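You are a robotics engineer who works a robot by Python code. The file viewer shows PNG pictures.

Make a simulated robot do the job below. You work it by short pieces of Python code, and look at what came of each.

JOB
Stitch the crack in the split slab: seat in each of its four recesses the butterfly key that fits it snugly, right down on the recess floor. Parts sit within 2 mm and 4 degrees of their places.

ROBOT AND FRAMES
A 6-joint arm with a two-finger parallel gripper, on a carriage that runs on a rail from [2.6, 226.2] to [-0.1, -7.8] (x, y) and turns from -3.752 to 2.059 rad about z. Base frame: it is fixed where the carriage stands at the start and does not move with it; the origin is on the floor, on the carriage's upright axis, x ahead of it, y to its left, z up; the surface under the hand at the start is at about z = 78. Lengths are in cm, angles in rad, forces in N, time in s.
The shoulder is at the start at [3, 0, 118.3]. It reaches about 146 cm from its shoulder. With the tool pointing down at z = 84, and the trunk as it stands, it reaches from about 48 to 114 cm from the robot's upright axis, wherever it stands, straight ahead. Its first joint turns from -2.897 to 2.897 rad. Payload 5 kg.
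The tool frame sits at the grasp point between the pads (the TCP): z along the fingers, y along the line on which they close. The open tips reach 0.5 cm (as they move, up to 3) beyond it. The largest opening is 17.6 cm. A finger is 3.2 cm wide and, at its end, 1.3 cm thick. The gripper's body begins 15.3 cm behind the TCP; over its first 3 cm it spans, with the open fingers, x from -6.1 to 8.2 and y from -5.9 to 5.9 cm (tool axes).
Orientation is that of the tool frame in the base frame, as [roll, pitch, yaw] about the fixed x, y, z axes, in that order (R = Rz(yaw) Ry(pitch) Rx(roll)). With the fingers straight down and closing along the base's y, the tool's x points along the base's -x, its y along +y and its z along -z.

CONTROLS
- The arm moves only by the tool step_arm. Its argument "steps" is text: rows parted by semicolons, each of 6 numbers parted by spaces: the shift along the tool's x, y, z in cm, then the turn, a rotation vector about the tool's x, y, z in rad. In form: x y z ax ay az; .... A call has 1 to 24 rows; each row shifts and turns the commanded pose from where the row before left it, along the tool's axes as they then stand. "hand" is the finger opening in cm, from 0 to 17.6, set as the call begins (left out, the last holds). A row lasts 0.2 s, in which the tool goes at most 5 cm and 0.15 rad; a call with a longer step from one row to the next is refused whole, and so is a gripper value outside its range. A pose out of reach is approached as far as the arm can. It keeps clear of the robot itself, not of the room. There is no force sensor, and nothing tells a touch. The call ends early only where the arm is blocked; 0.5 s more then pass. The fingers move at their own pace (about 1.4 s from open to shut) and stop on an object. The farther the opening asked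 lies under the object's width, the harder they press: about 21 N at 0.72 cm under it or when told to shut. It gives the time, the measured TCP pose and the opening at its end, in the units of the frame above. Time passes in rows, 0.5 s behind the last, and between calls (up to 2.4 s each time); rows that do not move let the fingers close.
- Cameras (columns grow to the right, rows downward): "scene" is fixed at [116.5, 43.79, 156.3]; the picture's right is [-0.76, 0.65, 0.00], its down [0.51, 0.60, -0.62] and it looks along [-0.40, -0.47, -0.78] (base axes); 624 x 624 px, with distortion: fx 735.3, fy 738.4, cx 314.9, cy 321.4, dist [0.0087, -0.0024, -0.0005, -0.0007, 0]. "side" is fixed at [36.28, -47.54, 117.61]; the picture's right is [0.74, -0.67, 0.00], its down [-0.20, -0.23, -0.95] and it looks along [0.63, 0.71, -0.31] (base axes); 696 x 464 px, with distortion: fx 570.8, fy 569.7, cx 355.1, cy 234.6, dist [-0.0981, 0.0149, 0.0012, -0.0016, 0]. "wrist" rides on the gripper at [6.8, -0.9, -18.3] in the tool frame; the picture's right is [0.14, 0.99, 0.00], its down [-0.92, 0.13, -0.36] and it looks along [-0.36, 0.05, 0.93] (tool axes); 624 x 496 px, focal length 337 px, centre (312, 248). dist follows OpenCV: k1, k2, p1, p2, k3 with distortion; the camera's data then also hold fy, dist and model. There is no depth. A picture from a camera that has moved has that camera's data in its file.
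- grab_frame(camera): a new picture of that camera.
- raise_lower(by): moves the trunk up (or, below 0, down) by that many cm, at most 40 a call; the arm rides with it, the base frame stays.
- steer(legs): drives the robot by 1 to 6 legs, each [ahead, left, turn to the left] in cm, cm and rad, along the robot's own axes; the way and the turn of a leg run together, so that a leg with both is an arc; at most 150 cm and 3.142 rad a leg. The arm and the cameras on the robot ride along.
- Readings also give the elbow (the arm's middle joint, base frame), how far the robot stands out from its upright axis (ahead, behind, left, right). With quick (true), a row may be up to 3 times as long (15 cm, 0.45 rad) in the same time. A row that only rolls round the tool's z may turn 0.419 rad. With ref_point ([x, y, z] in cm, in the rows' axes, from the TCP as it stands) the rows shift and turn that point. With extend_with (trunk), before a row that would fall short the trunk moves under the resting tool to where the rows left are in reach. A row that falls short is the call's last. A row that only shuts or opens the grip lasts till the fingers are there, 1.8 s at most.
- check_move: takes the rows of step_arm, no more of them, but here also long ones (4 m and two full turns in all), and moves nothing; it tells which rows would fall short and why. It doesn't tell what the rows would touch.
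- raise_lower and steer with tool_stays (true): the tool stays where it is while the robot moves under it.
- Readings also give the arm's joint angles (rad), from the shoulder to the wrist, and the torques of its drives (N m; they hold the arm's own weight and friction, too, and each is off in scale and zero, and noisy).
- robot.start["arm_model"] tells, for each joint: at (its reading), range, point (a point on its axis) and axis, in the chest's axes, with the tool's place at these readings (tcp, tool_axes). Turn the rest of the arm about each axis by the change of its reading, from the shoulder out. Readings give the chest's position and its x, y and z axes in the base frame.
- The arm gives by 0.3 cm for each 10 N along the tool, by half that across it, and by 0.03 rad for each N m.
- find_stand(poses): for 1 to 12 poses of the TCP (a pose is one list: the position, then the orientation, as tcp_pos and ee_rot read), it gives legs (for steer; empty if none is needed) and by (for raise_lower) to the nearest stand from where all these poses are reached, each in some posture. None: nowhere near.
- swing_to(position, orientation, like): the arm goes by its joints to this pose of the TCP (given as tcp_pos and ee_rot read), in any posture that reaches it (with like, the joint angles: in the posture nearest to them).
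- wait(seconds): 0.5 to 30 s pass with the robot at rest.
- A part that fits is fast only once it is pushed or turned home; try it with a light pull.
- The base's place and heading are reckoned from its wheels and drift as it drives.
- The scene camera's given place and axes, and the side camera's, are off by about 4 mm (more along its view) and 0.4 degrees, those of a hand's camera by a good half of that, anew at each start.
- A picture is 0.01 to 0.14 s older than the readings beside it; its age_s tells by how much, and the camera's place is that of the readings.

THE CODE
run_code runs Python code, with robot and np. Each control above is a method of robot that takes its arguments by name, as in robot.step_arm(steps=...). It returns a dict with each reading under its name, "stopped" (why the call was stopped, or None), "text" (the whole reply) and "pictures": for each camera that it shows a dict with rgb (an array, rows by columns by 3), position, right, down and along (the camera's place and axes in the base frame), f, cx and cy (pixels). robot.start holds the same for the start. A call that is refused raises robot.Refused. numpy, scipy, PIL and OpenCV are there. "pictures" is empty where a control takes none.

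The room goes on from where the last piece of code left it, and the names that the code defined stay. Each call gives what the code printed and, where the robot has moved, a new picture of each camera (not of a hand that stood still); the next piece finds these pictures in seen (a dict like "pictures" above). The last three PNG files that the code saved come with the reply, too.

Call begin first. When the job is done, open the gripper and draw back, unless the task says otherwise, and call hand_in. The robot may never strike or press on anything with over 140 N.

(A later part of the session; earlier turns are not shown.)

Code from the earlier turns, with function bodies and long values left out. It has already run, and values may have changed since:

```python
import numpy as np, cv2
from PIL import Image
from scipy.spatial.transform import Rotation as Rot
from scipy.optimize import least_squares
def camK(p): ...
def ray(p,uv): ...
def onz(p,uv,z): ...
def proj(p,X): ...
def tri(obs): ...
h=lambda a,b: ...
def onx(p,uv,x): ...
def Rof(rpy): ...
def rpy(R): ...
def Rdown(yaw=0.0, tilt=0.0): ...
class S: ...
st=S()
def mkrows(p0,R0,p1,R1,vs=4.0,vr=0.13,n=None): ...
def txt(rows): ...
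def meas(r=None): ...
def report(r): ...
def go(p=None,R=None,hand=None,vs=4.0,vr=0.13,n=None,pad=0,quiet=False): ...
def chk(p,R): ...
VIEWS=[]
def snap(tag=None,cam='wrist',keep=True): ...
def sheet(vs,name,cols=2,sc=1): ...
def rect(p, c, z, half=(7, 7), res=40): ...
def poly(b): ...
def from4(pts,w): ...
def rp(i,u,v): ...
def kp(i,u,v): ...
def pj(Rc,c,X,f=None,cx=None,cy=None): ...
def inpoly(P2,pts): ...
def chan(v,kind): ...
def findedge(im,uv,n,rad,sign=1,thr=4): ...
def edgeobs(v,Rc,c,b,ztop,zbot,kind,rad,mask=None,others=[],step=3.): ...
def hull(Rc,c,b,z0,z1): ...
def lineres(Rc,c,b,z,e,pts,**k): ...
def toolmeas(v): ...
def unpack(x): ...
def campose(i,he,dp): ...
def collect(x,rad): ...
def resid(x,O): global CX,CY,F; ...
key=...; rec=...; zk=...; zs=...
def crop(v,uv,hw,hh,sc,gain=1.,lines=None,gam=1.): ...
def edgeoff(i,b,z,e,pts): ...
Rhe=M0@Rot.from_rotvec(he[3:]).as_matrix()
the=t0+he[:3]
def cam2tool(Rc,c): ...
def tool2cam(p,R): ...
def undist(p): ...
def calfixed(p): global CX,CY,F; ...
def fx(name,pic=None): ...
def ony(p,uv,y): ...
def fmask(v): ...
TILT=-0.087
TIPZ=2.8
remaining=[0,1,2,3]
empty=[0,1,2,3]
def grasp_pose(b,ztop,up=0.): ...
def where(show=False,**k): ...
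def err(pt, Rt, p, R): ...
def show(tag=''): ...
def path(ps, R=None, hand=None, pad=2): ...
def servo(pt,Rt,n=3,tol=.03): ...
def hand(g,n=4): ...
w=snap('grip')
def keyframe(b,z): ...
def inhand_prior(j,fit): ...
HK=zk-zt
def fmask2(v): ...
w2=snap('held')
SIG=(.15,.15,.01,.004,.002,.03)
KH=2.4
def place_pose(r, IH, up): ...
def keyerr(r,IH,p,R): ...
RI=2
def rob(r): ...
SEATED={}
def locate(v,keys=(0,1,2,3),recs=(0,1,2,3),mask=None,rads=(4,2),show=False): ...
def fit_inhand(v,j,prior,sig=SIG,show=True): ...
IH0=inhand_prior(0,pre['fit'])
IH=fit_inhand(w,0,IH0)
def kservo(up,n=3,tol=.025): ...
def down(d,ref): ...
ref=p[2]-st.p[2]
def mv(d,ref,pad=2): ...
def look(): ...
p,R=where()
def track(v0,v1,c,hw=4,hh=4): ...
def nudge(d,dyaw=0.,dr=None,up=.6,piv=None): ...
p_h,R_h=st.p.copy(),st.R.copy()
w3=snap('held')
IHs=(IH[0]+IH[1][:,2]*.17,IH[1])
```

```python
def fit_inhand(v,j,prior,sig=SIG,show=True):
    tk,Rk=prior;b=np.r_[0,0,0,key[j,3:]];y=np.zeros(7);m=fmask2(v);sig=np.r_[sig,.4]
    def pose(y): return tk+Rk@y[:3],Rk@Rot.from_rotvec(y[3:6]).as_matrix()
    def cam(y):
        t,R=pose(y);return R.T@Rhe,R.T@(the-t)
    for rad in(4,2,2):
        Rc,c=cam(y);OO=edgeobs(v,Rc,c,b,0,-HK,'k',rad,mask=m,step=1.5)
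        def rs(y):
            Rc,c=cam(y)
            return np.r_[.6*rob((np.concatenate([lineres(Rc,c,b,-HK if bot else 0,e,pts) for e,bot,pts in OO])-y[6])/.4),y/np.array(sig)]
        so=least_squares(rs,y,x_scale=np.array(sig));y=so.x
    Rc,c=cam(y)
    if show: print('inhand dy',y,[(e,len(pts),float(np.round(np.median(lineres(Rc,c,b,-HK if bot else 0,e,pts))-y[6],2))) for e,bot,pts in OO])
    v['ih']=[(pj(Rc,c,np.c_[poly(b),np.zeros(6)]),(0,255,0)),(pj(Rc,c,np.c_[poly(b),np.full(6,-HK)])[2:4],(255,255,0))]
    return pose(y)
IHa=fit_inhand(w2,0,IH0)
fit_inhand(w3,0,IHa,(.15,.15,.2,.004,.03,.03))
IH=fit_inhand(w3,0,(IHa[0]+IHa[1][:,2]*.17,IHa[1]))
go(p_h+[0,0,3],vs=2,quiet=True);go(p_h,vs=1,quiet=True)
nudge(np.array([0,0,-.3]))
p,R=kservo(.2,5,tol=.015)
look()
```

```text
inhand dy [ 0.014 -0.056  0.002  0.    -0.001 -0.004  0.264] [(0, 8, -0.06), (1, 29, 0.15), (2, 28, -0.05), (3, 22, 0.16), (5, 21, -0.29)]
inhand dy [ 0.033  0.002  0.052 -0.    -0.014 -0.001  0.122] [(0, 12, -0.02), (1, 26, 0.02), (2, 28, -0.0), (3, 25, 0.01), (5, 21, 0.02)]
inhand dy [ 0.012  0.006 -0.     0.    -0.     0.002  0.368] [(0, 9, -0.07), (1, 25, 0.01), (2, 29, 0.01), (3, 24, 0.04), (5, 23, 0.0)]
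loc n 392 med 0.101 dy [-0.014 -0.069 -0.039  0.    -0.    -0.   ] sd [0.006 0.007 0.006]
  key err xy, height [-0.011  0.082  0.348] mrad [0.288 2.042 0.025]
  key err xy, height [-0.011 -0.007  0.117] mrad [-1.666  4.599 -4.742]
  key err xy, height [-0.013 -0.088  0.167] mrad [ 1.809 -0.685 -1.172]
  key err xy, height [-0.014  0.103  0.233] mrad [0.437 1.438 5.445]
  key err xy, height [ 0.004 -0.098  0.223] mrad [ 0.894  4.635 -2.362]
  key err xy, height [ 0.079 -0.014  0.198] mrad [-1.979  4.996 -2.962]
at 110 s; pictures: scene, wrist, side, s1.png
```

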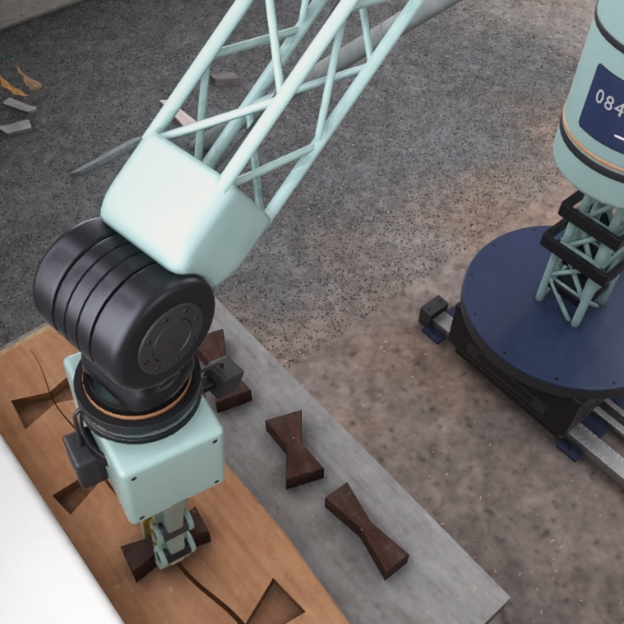

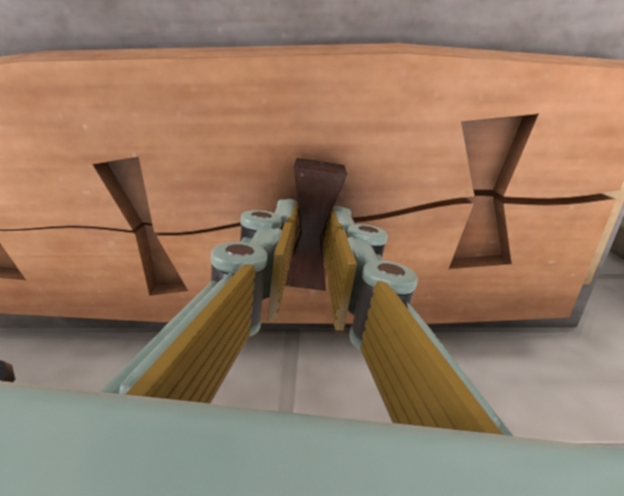

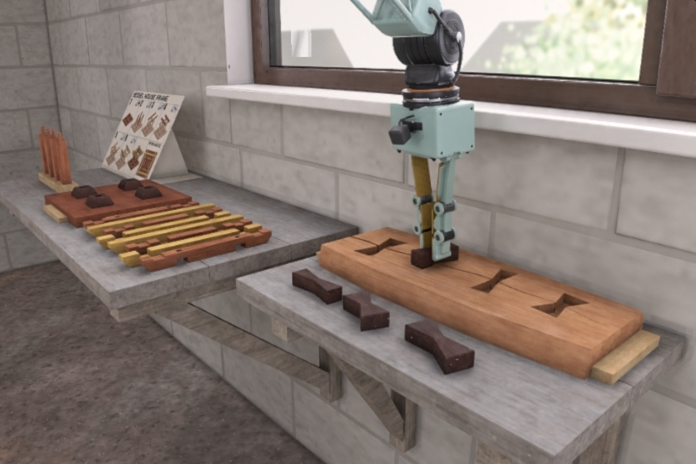

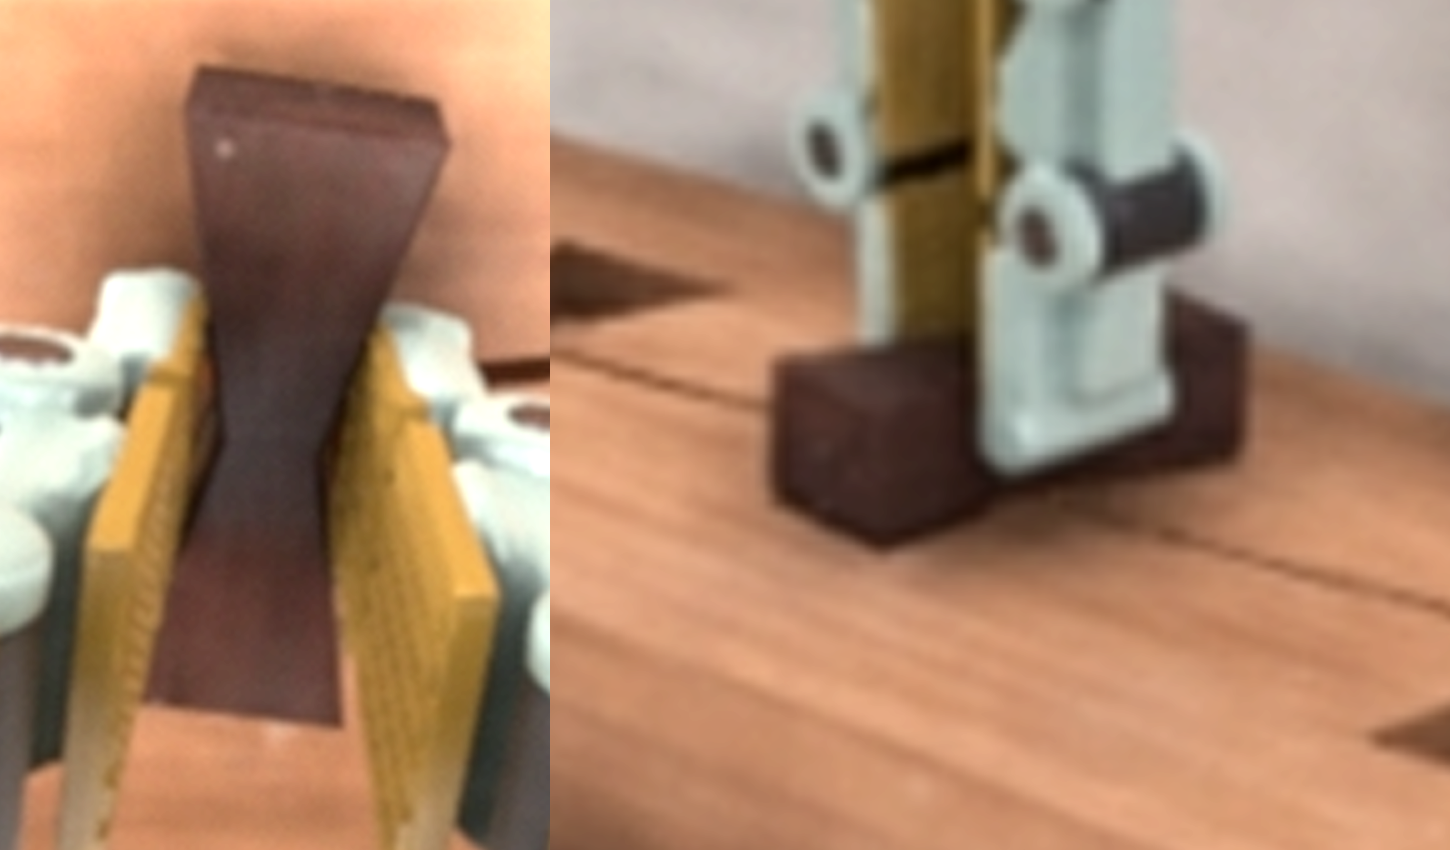

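```python
def small(d,dyaw=0.):
    piv=IH[0]-IH[1][:,2]*KH
    R=Rot.from_euler('z',dyaw).as_matrix()@st.R
    p=st.p+st.R@piv+d-R@piv
    return path([(p,R)],pad=1)
def fine(n=12,tol=.018,ytol=.004,lo=.08,g=.8):
    for i in range(n+1):
        p,R=where();e,rv=keyerr(RI,IH,p,R)
        ek=Rot.from_euler('z',-rec[RI][2]).apply([e[0],e[1],0])[:2]
        print('  key',e,'mrad',rv*1000)
        if abs(ek).max()<tol and abs(rv[2])<ytol and e[2]<lo+.1: return True,p,e
        if i==n: break
        dz=-min(.3,e[2]-lo) if e[2]>lo+.1 else .12
        small(np.r_[e[:2]*g,dz],rv[2]*.6 if abs(rv[2])>ytol*.7 else 0)
    return False,p,e
ok,p,e=fine()
print(ok)
if ok:
    ref=p[2]-st.p[2]
    for i in range(3):
        lag,e=mv([e[0]*.5*(i==0),e[1]*.5*(i==0),-.16],ref,pad=1)
        print(track(w3,VIEWS[-1],(301.6,174.2),3,3),track(w3,VIEWS[-1],(323,288),4,4))
        if lag>.12:break
look()
```

```text
key [ 0.08  -0.014  0.198] mrad [-1.978  5.008 -2.948]
  key [0.006 0.056 0.041] mrad [-1.696  4.057  6.512]
  key [ 0.001 -0.016  0.213] mrad [-1.614  3.805 -2.555]
  key [-0.062 -0.082  0.069] mrad [-1.619  2.102 -2.447]
  key [-0.008 -0.007  0.209] mrad [-2.492  5.953 -2.451]
  key [-0.008  0.     0.035] mrad [-1.933  4.467 -2.482]
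True
key [ 0.06   0.005 -0.135] mrad [-3.658  5.102 -0.403] lag -0.010 tq [0.97, -85.58, 1.38, -19.08, -0.01, -0.46, -0.2] gap 2.11
(array([0., 0.]), 0.99) (array([ 0.   , -0.125]), 0.99)
key [ 0.059  0.002 -0.275] mrad [-2.184  4.628 -1.197] lag 0.010 tq [2.54, -86.86, 0.95, -18.26, 0.1, -0.59, -0.21] gap 2.11
(array([0., 0.]), 0.99) (array([ 0.   , -0.125]), 1.0)
key [ 0.014  0.006 -0.506] mrad [-2.576  3.084 -0.907] lag -0.061 tq [2.15, -86.87, 0.74, -19.91, 0.02, -0.72, -0.22] gap 2.11
(array([0., 0.]), 0.99) (array([ 0.   , -0.125]), 1.0)
at 114 s; pictures: scene, wrist, side, s1.png
```

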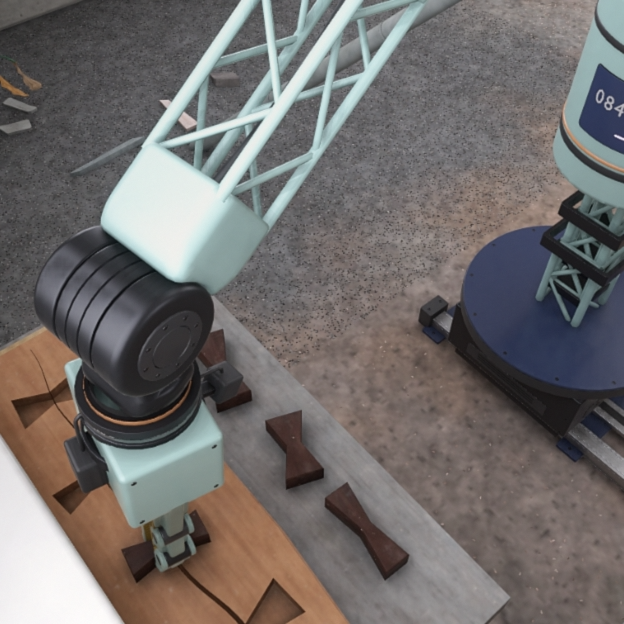

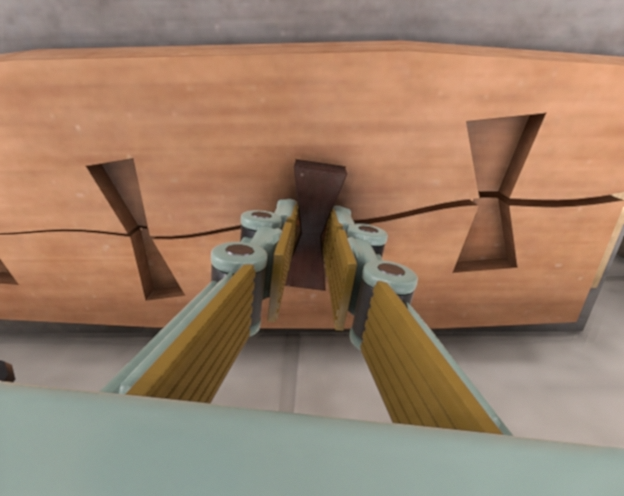

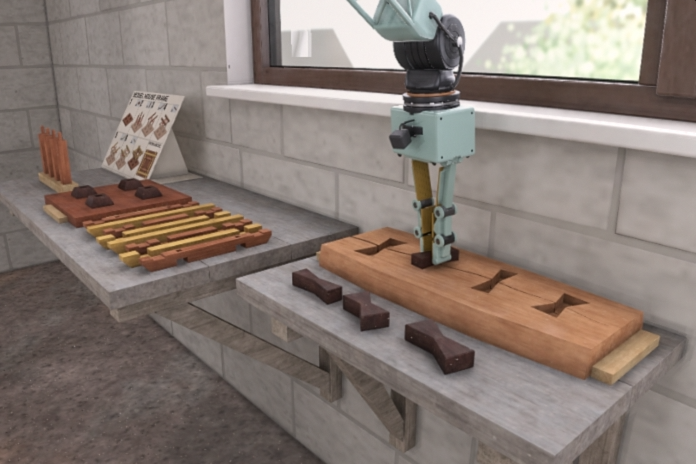

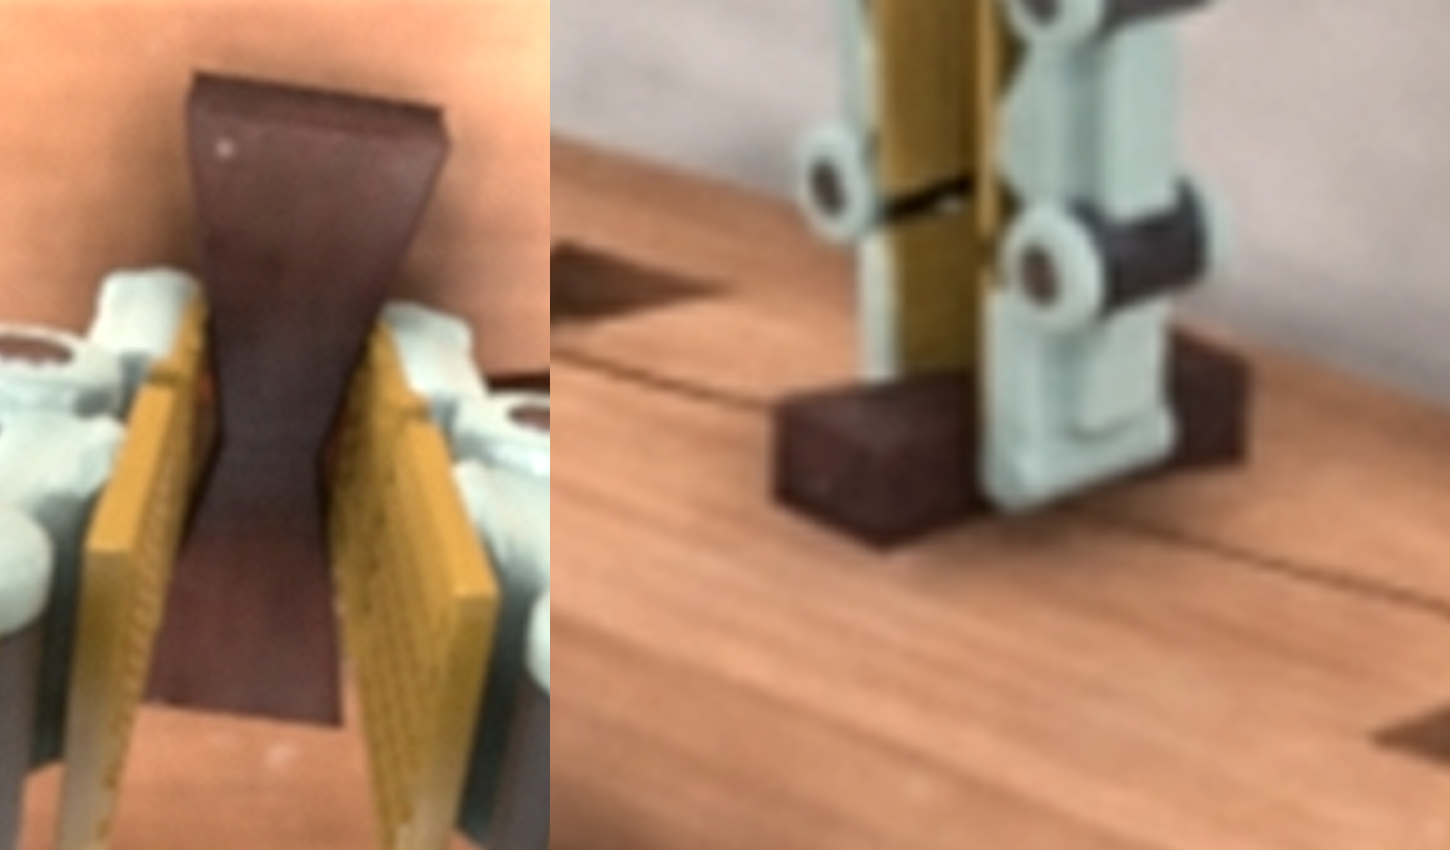

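```python
lag,e=mv([0,0,-.15],ref,pad=1);lag,e=mv([0,0,-.15],ref,pad=1)
hand(3.4,5)
p,R=where();print(keyerr(RI,IH,p,R))
look()
```

```text
key [ 0.013  0.008 -0.613] mrad [-2.359  4.333 -0.888] lag -0.018 tq [1.88, -86.62, 0.43, -19.88, -0.08, -0.7, -0.21] gap 2.11
key [ 0.015 -0.001 -0.739] mrad [-1.099  4.355 -1.217] lag 0.006 tq [2.56, -86.26, 0.45, -19.1, 0.12, -0.42, -0.18] gap 2.11
gap 3.41 None
(array([-0.061,  0.062, -0.731]), array([-0.002,  0.005, -0.002]))
at 117 s; pictures: scene, wrist, side, s1.png
```

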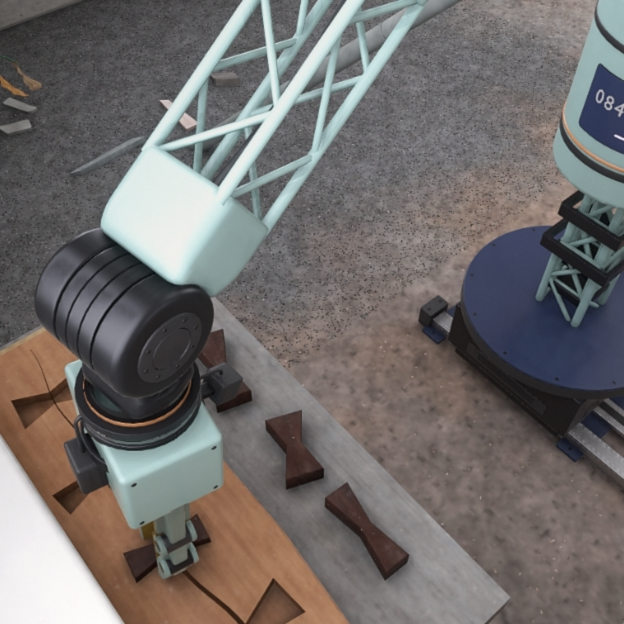

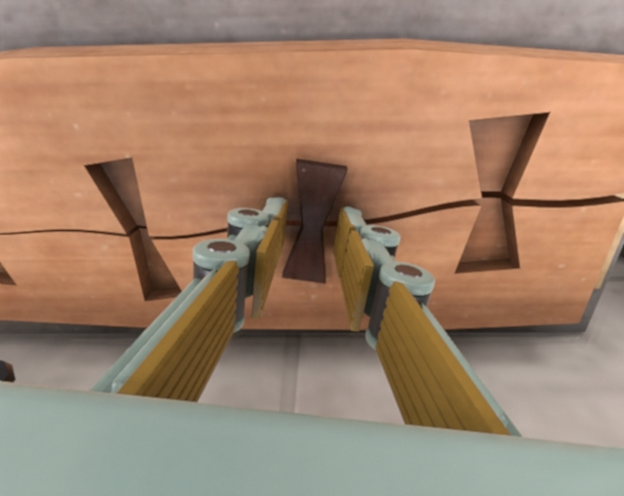

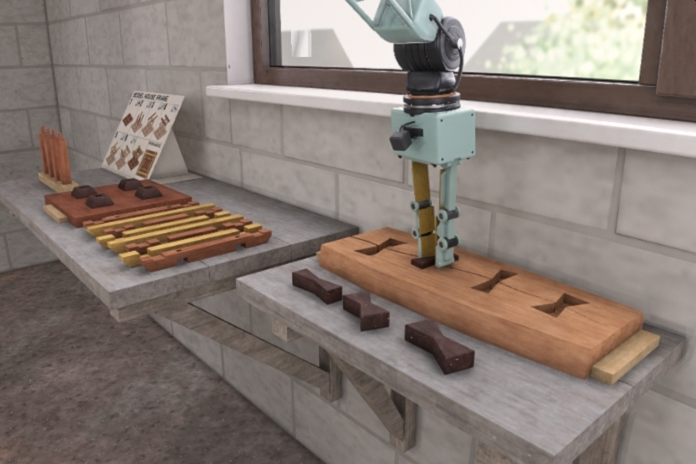

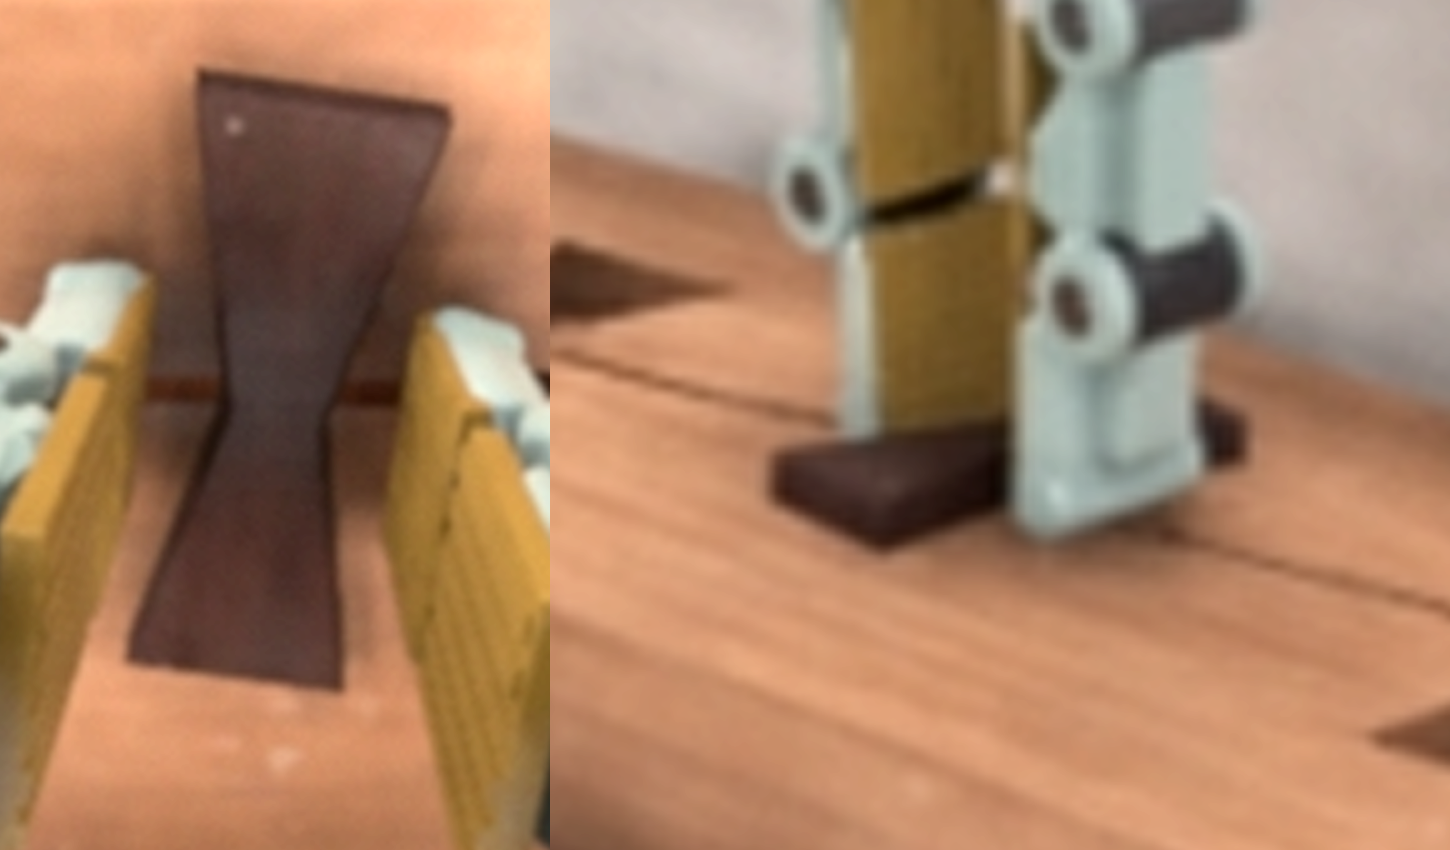

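```python
def press(RI,force_lag=.55):
    b=rec[RI];ztop=zs+.8
    R=Rdown(b[2],TILT)
    go(st.p+[0,0,2.2],vs=1,quiet=True)
    hand(0,5)
    tipc=np.array([b[0]+.6*np.cos(b[2]),b[1]+.6*np.sin(b[2]),ztop+.14+.5])
    go(tipc-R@np.array([0,0,TIPZ]),R,vs=.6,pad=2,quiet=True)
    p,Rr=where();ref=p[2]-st.p[2]
    for i in range(9):
        r=path([st.p-[0,0,.2]],pad=2);p,Rr=where();lag=p[2]-st.p[2]-ref
        low=(p+Rr@np.array([1.6,0,TIPZ]))[2]-zs
        print('tip corner over slab %.3f lag %.3f'%(low,lag),r['joint torques'],r['finger_gap'])
        if lag>force_lag or low<.45:break
    a=fx('side',snap(cam='side'));Image.fromarray(crop(a,proj(a,[*rec[RI,:2],83])[0],45,35,10,1.3)).save('s1.png')
    go(st.p+[0,0,3],vs=1,quiet=True)
press(RI)
```

```text
gap 0.0 None
tip corner over slab 1.011 lag -0.006 [0.35, -87.12, 2.25, -18.49, 0.35, -0.32, -0.19] 0.0
tip corner over slab 0.817 lag -0.000 [0.28, -86.69, 1.65, -18.84, 0.21, -0.54, -0.05] 0.0
tip corner over slab 0.815 lag 0.199 [0.62, -82.32, 1.0, -17.63, 0.56, 0.07, -0.1] 0.0
tip corner over slab 0.811 lag 0.394 [0.47, -76.29, 1.53, -15.75, 0.46, -0.37, -0.3] 0.0
tip corner over slab 0.808 lag 0.589 [0.75, -74.23, 1.28, -14.97, 0.42, -0.91, -0.09] 0.0
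at 125 s; pictures: scene, wrist, side, s1.png
```

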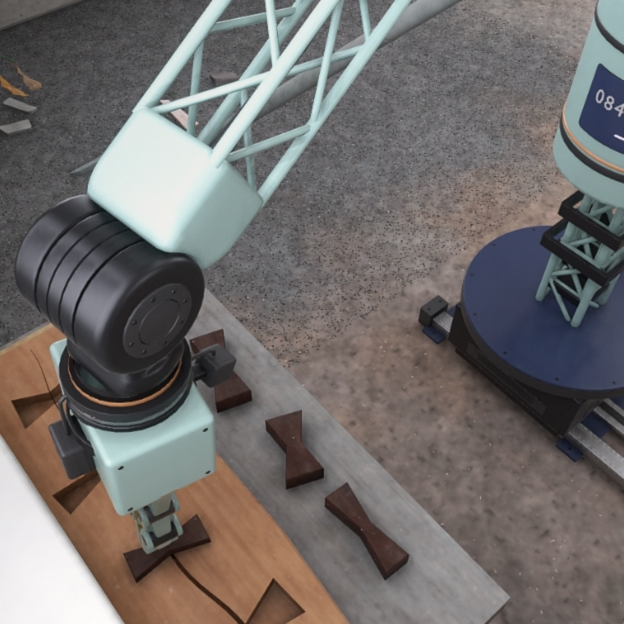

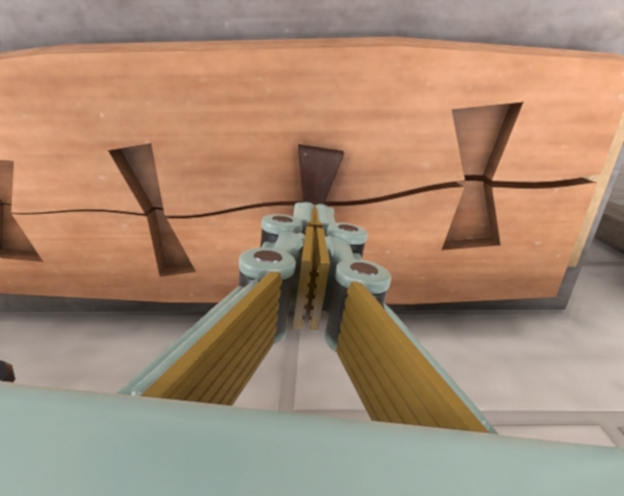

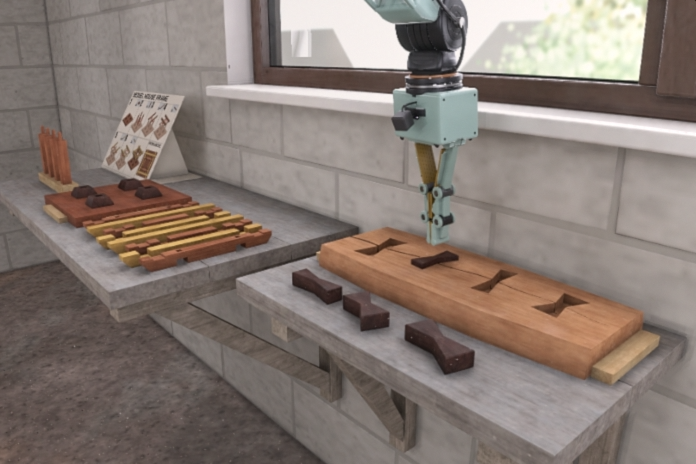

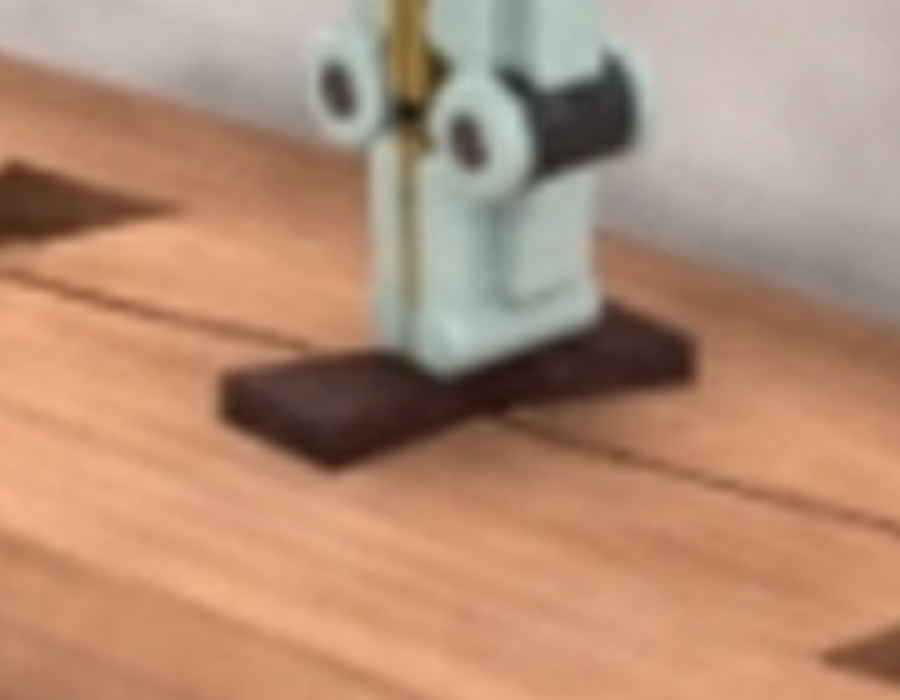

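```python
def fit_seated(RI,vs,b0,z0=None):
    y=np.r_[b0,zs+.8 if z0 is None else z0]
    for rad in(3,2):
        OO=[]
        for v in vs:
            Rc,c=tool2cam(*v['fit'])
            for e,bot,pts in edgeobs(v,Rc,c,y[:6],y[6],zs,'k',rad,mask=fmask(v),step=2.): OO.append((Rc,c,e,bot,pts))
        rs=lambda y:rob(np.concatenate([lineres(Rc,c,y[:6],zs if bot else y[6],e,pts) for Rc,c,e,bot,pts in OO])/.4)
        so=least_squares(rs,y);y=so.x
    print('seated',RI,y[:6]-rec[RI],'top over slab',y[6]-zs,'med',np.median(abs(so.fun))*.4,len(so.fun))
    return y[:6],y[6]
go([105,12.5,89],Rdown(0,TILT),hand=8,vs=2,quiet=True)
vs=[]
for p_,yw in[([108,17,88],0),([106,22,88],0.08),([106,8,88],0),([107,1,88],.12),([101,12.5,88],0),([107,12.5,88],0)]:
    go(p_,Rdown(yw,TILT),pad=2,vs=3,quiet=True);where(True);vs.append(VIEWS[-1])
SEATED[2]=fit_seated(2,vs,rec[2])
sheet(vs,'s1.png',3,.75)
```

```text
loc n 263 med 0.089 dy [-0.045  0.073 -0.017  0.     0.    -0.   ] sd [0.008 0.011 0.011]
loc n 320 med 0.083 dy [ 0.028 -0.008  0.035 -0.     0.001  0.001] sd [0.009 0.008 0.011]
loc n 478 med 0.084 dy [-0.003  0.032  0.065  0.001 -0.     0.   ] sd [0.007 0.007 0.005]
loc n 533 med 0.071 dy [ 0.021  0.069 -0.014  0.     0.    -0.001] sd [0.007 0.006 0.007]
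loc n 577 med 0.088 dy [ 0.021  0.008  0.083 -0.001 -0.001  0.   ] sd [0.006 0.007 0.007]
loc n 291 med 0.103 dy [ 0.053  0.057 -0.025  0.001  0.    -0.001] sd [0.008 0.009 0.007]
seated 2 [ 0.005  0.01  -0.004  0.033  0.057  0.008] top over slab 0.7920464826420925 med 0.13493919969803003 508
at 133 s; pictures: scene, wrist, side, s1.png
```

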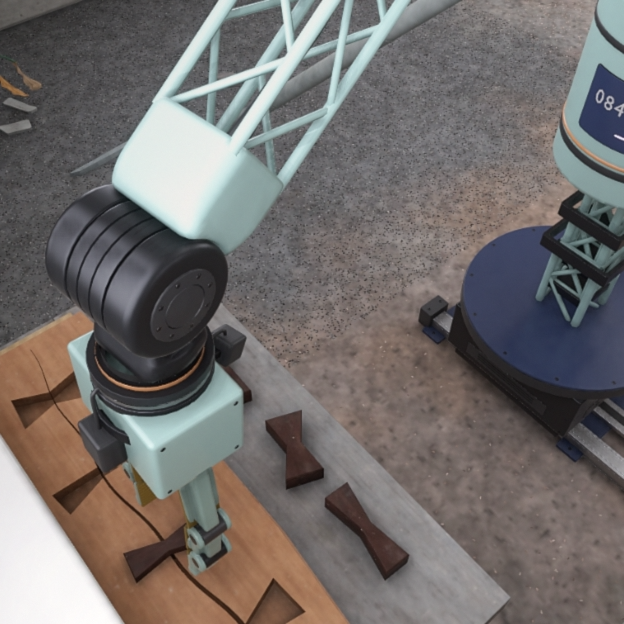

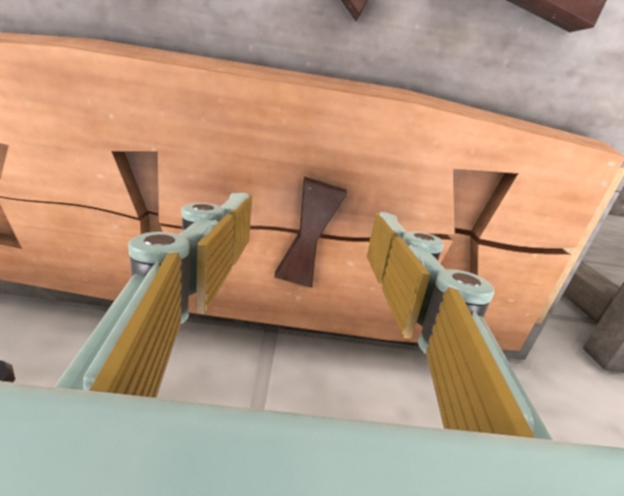

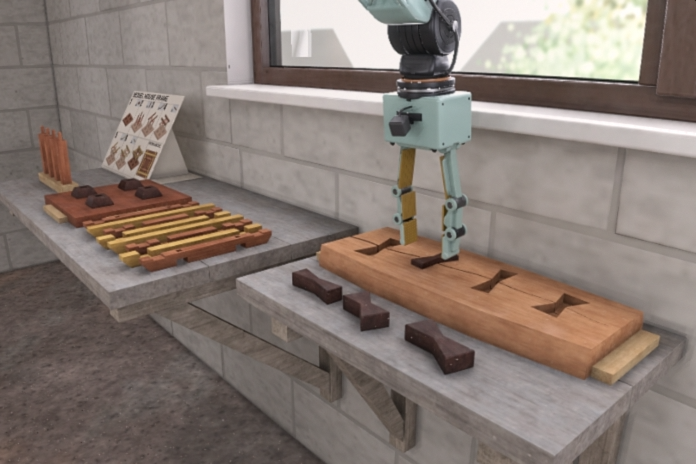

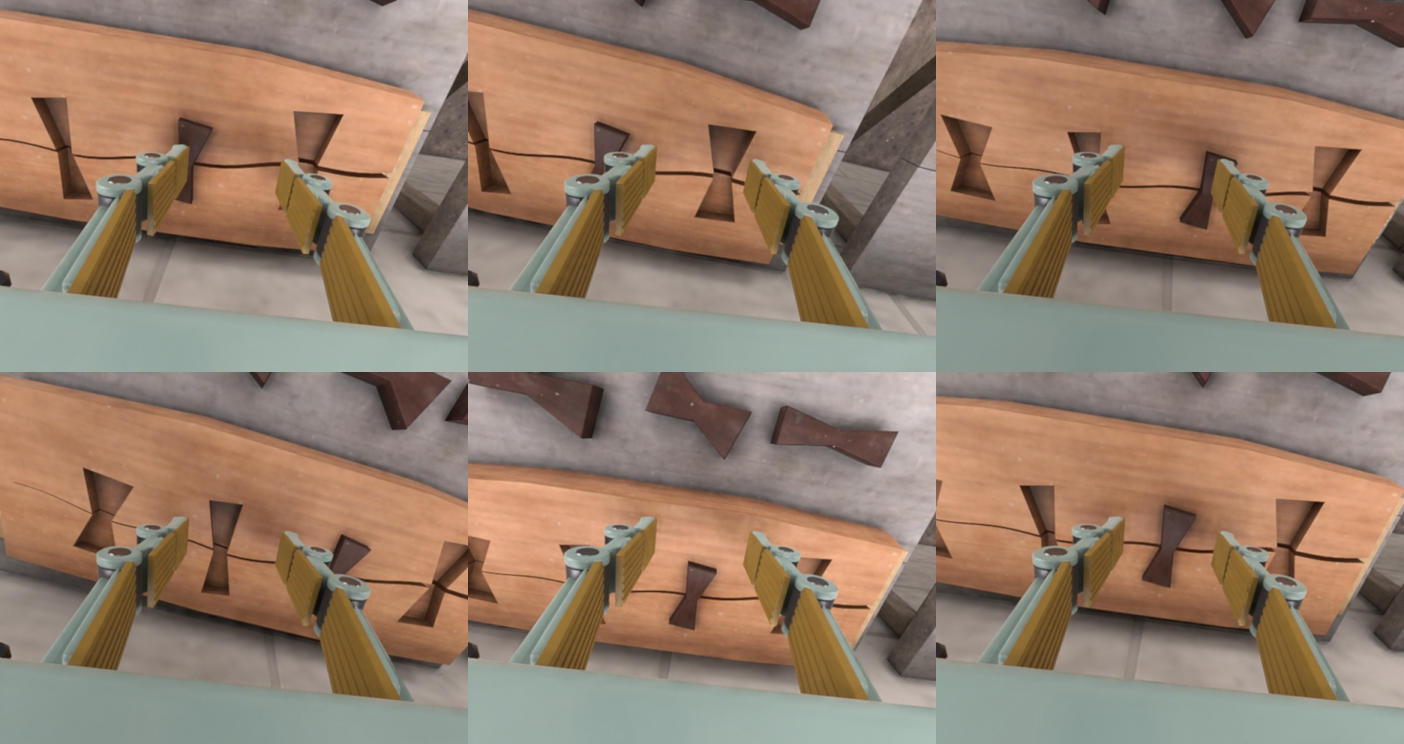

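```python
OV=1.1
def tservo(pt,Rt,n=5,tol=.03):
    for i in range(n+1):
        p,R=where();e,er=err(pt,Rt,p,R);print('  err',e,'mrad',er*1000)
        if i==n or (abs(e[:2]).max()<tol and abs(e[2])<.1 and abs(er[2])<.007): break
        d=e*.8
        if abs(e[2])>.1: d[2]=e[2]
        else: d[2]=.12 if e[2]>0 else -.12
        path([(st.p+d,Rot.from_euler('z',er[2]*.7 if abs(er[2])>.005 else 0).as_matrix()@st.R)],pad=1)
    return p,R
def approach(j,gap):
    pg,Rg=grasp_pose(key[j],zk,0)
    go([min(st.p[0],101),st.p[1],90],vs=2.5,quiet=True)
    go([pg[0],pg[1],89],Rg,hand=gap,vs=3,vr=.12,quiet=True)
    go(pg+[0,0,2],vs=1.5,pad=2,quiet=True)
    p,R=where(True);e,er=err(pg+[0,0,2],Rg,p,R);print(e,er)
    go(st.p+e-[0,0,2],Rot.from_euler('z',er[2]).as_matrix()@st.R,vs=.6,pad=2,quiet=True)
    tservo(pg,Rg)
    return VIEWS[-1]
J=1;RI=3
pre=approach(J,4.8)
a=fx('side',snap(cam='side'));Image.fromarray(crop(a,proj(a,[*key[J,:2],81])[0],50,45,8,1.3)).save('s1.png')
```

```text
loc n 470 med 0.105 dy [-0.072 -0.077  0.005 -0.001 -0.     0.001] sd [0.005 0.007 0.01 ]
[ 0.144 -0.01   0.054] [ 0.001 -0.005 -0.001]
  err [ 0.048 -0.047 -0.006] mrad [ 0.866 -4.663 -0.287]
  err [-0.035  0.018  0.215] mrad [ 0.457 -4.94  -0.481]
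  err [-0.037  0.023 -0.041] mrad [ 1.265 -3.83  -0.237]
  err [0.007 0.058 0.141] mrad [ 1.166 -4.369 -0.321]
  err [ 0.1   -0.008 -0.095] mrad [ 0.862 -3.865 -0.247]
  err [-0.059 -0.023  0.026] mrad [ 1.171 -3.961 -0.032]
at 142 s; pictures: scene, wrist, side, s1.png
```

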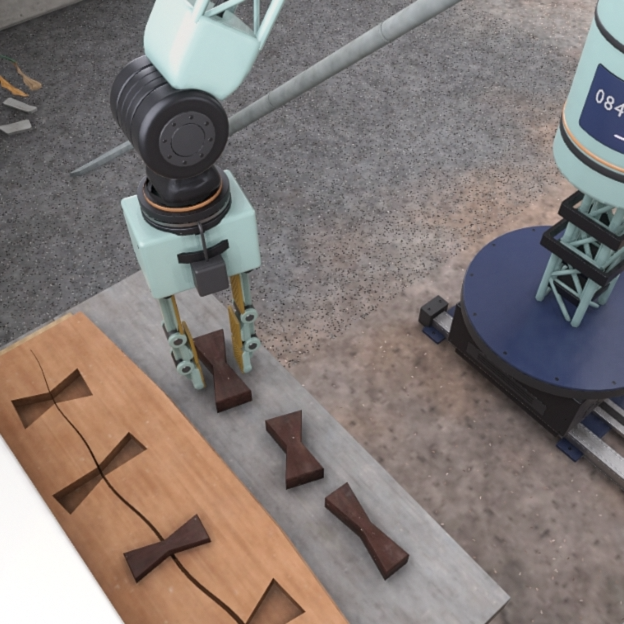

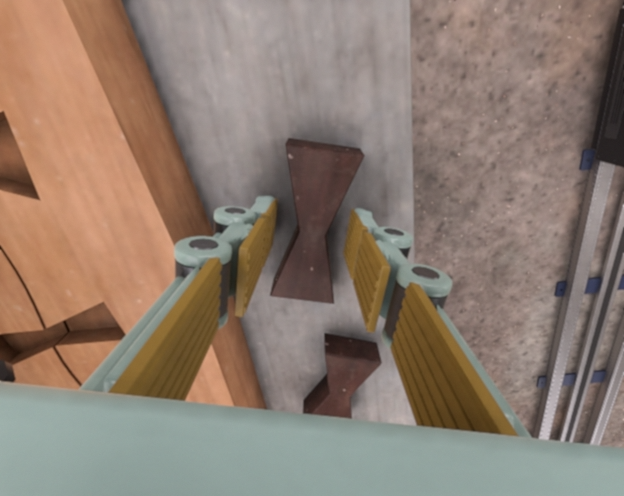

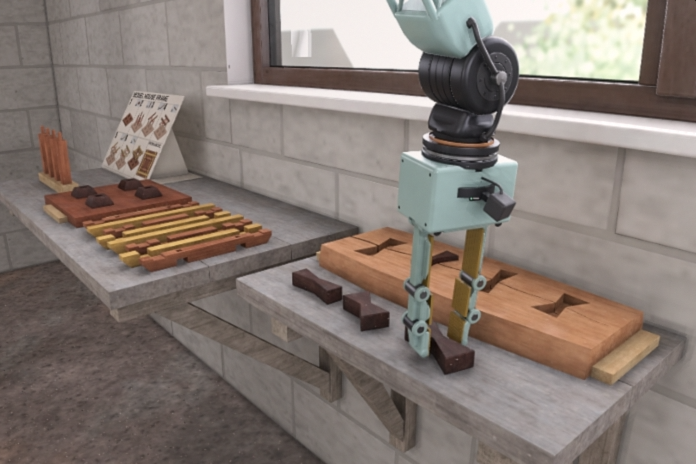

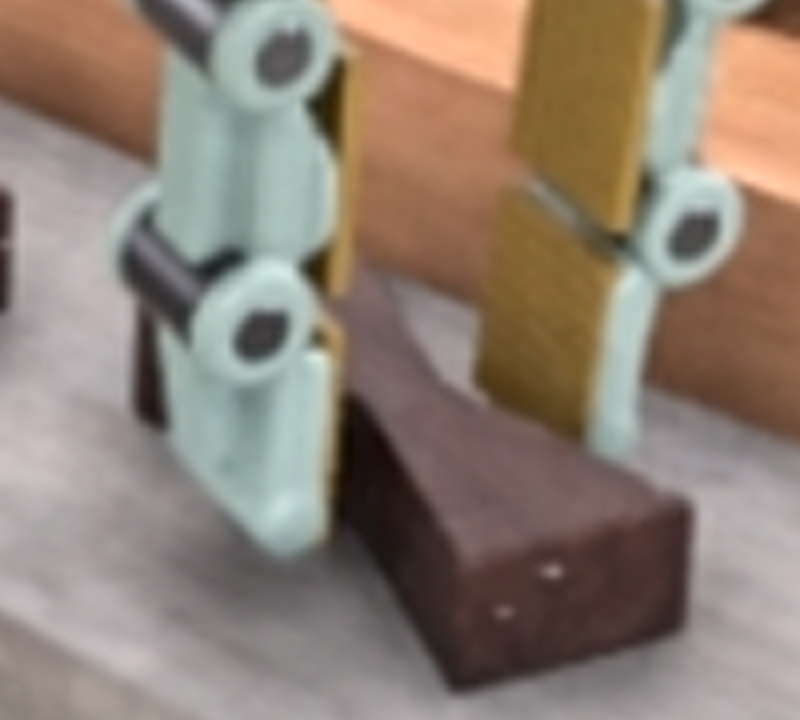

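```python
def grab(j,pre):
    global w,w2,IH0,IH
    L,W,ww=key[j,3:];wd=ww+(W-ww)*1.6/(L/2)
    hand(wd+.5);hand(wd-.95,6);print('expected',wd)
    w=snap('grip');IH0=inhand_prior(j,pre['fit']);print(IH0[0])
    fit_inhand(pre,j,IH0);fit_inhand(w,j,IH0)
    remaining.remove(j)
    go(st.p+[0,0,1],vs=.5,quiet=True);go([st.p[0],st.p[1],89.5],vs=2,pad=2,quiet=True)
    w2=snap('held');IH=fit_inhand(w2,j,IH0);fit_inhand(w2,j,IH0,(.15,.15,.2,.004,.03,.03))
    Image.fromarray(np.hstack([crop(v,(314,222),52,92,5,1.3,v['ih'] if v is w2 else None) for v in(w,w2)])).save('s1.png')
    IH=fit_inhand(w2,j,IH0,show=False)
grab(J,pre)
```

```text
gap 3.2 None
gap 2.73 None
expected 2.678468556782228
[-0.009  0.054  1.673]
inhand dy [ 0.004  0.002  0.001  0.001  0.     0.001 -0.042] [(0, 18, 0.31), (1, 49, -0.06), (2, 44, -0.05), (3, 53, -0.06), (4, 38, 0.09), (5, 39, 0.03)]
inhand dy [ 0.011 -0.063 -0.     0.     0.     0.001 -0.152] [(1, 33, 0.01), (2, 44, -0.0), (3, 34, -0.04), (5, 33, 0.02)]
inhand dy [ 0.001 -0.079  0.005 -0.002 -0.002 -0.003  0.197] [(0, 12, 0.27), (1, 44, 0.09), (2, 44, -0.05), (3, 39, 0.19), (4, 2, 0.47), (5, 29, -0.34)]
inhand dy [-0.037 -0.078  0.124 -0.001 -0.004 -0.002  0.445] [(0, 12, 0.19), (1, 43, -0.01), (2, 44, -0.0), (3, 39, 0.03), (4, 2, 0.16), (5, 31, 0.0)]
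at 147 s; pictures: scene, wrist, side, s1.png
```

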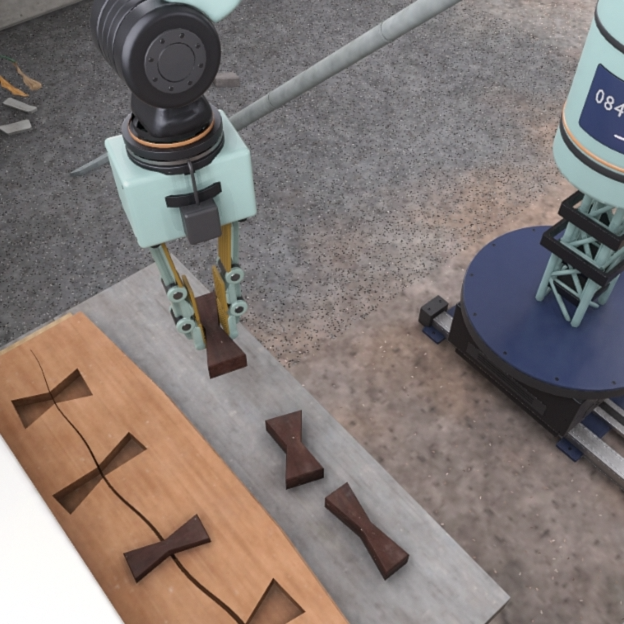

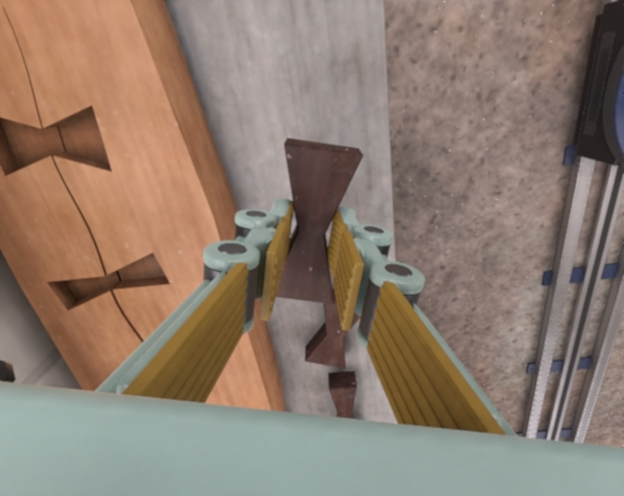

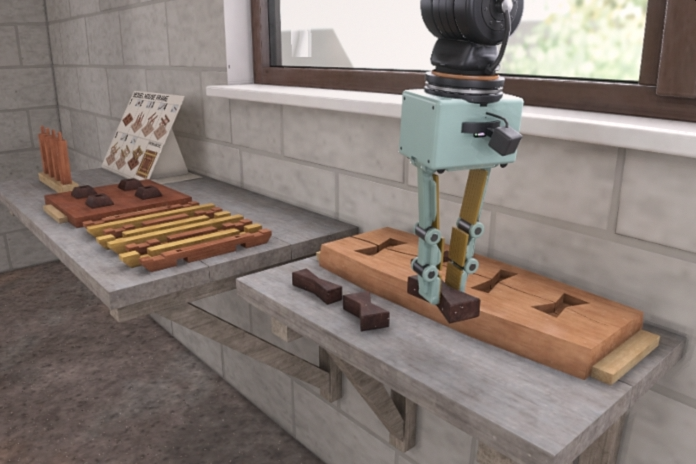

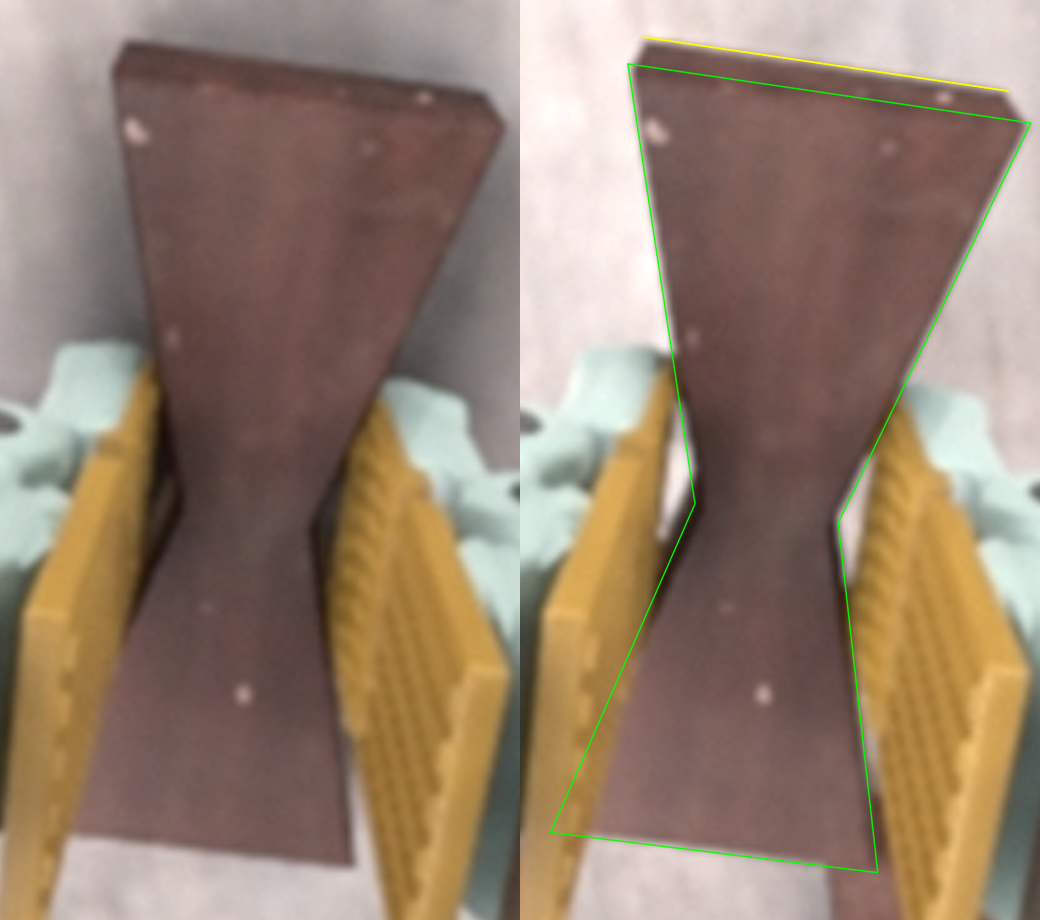

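```python
def carry(j,RI,side=-6):
    global IH,w3
    pp,Rp=place_pose(RI,IH,1.0)
    go([96,st.p[1],90],Rp,vs=2,vr=.1,quiet=True)
    go([pp[0]-3,pp[1]+side,90],vs=3,pad=2,quiet=True)
    w3=snap('held');IH=fit_inhand(w3,j,IH)
    empty.remove(RI)
    pp,Rp=place_pose(RI,IH,1.0)
    go([pp[0],pp[1],89],Rp,vs=2,quiet=True);go(pp,vs=.8,pad=2,quiet=True)
    p,R=where(True);e,rv=keyerr(RI,IH,p,R);print(e,rv)
    small(np.r_[e[:2],.5-e[2]],rv[2])
carry(J,RI)
print(track(w2,w3,(289,156),3,3),track(w2,w3,(310.5,268.5),3,3))
p,R=where(True);print(keyerr(RI,IH,p,R))
look()
```

```text
inhand dy [-0.005 -0.008  0.004 -0.    -0.002  0.     0.141] [(0, 15, 0.02), (1, 44, 0.08), (2, 44, -0.07), (3, 40, 0.17), (5, 33, -0.19)]
loc n 136 med 0.124 dy [-0.044  0.028  0.009 -0.     0.    -0.001] sd [0.017 0.016 0.032]
[ 0.054 -0.091  0.952] [-0.002 -0.    -0.002]
(array([-0.25,  0.  ]), 0.97) (array([ 0.   , -0.125]), 0.99)
loc n 139 med 0.106 dy [-0.051  0.034 -0.     0.     0.    -0.   ] sd [0.016 0.015 0.031]
(array([-0.028, -0.023,  0.4  ]), array([-0.002, -0.003, -0.002]))
at 155 s; pictures: scene, wrist, side, s1.png
```

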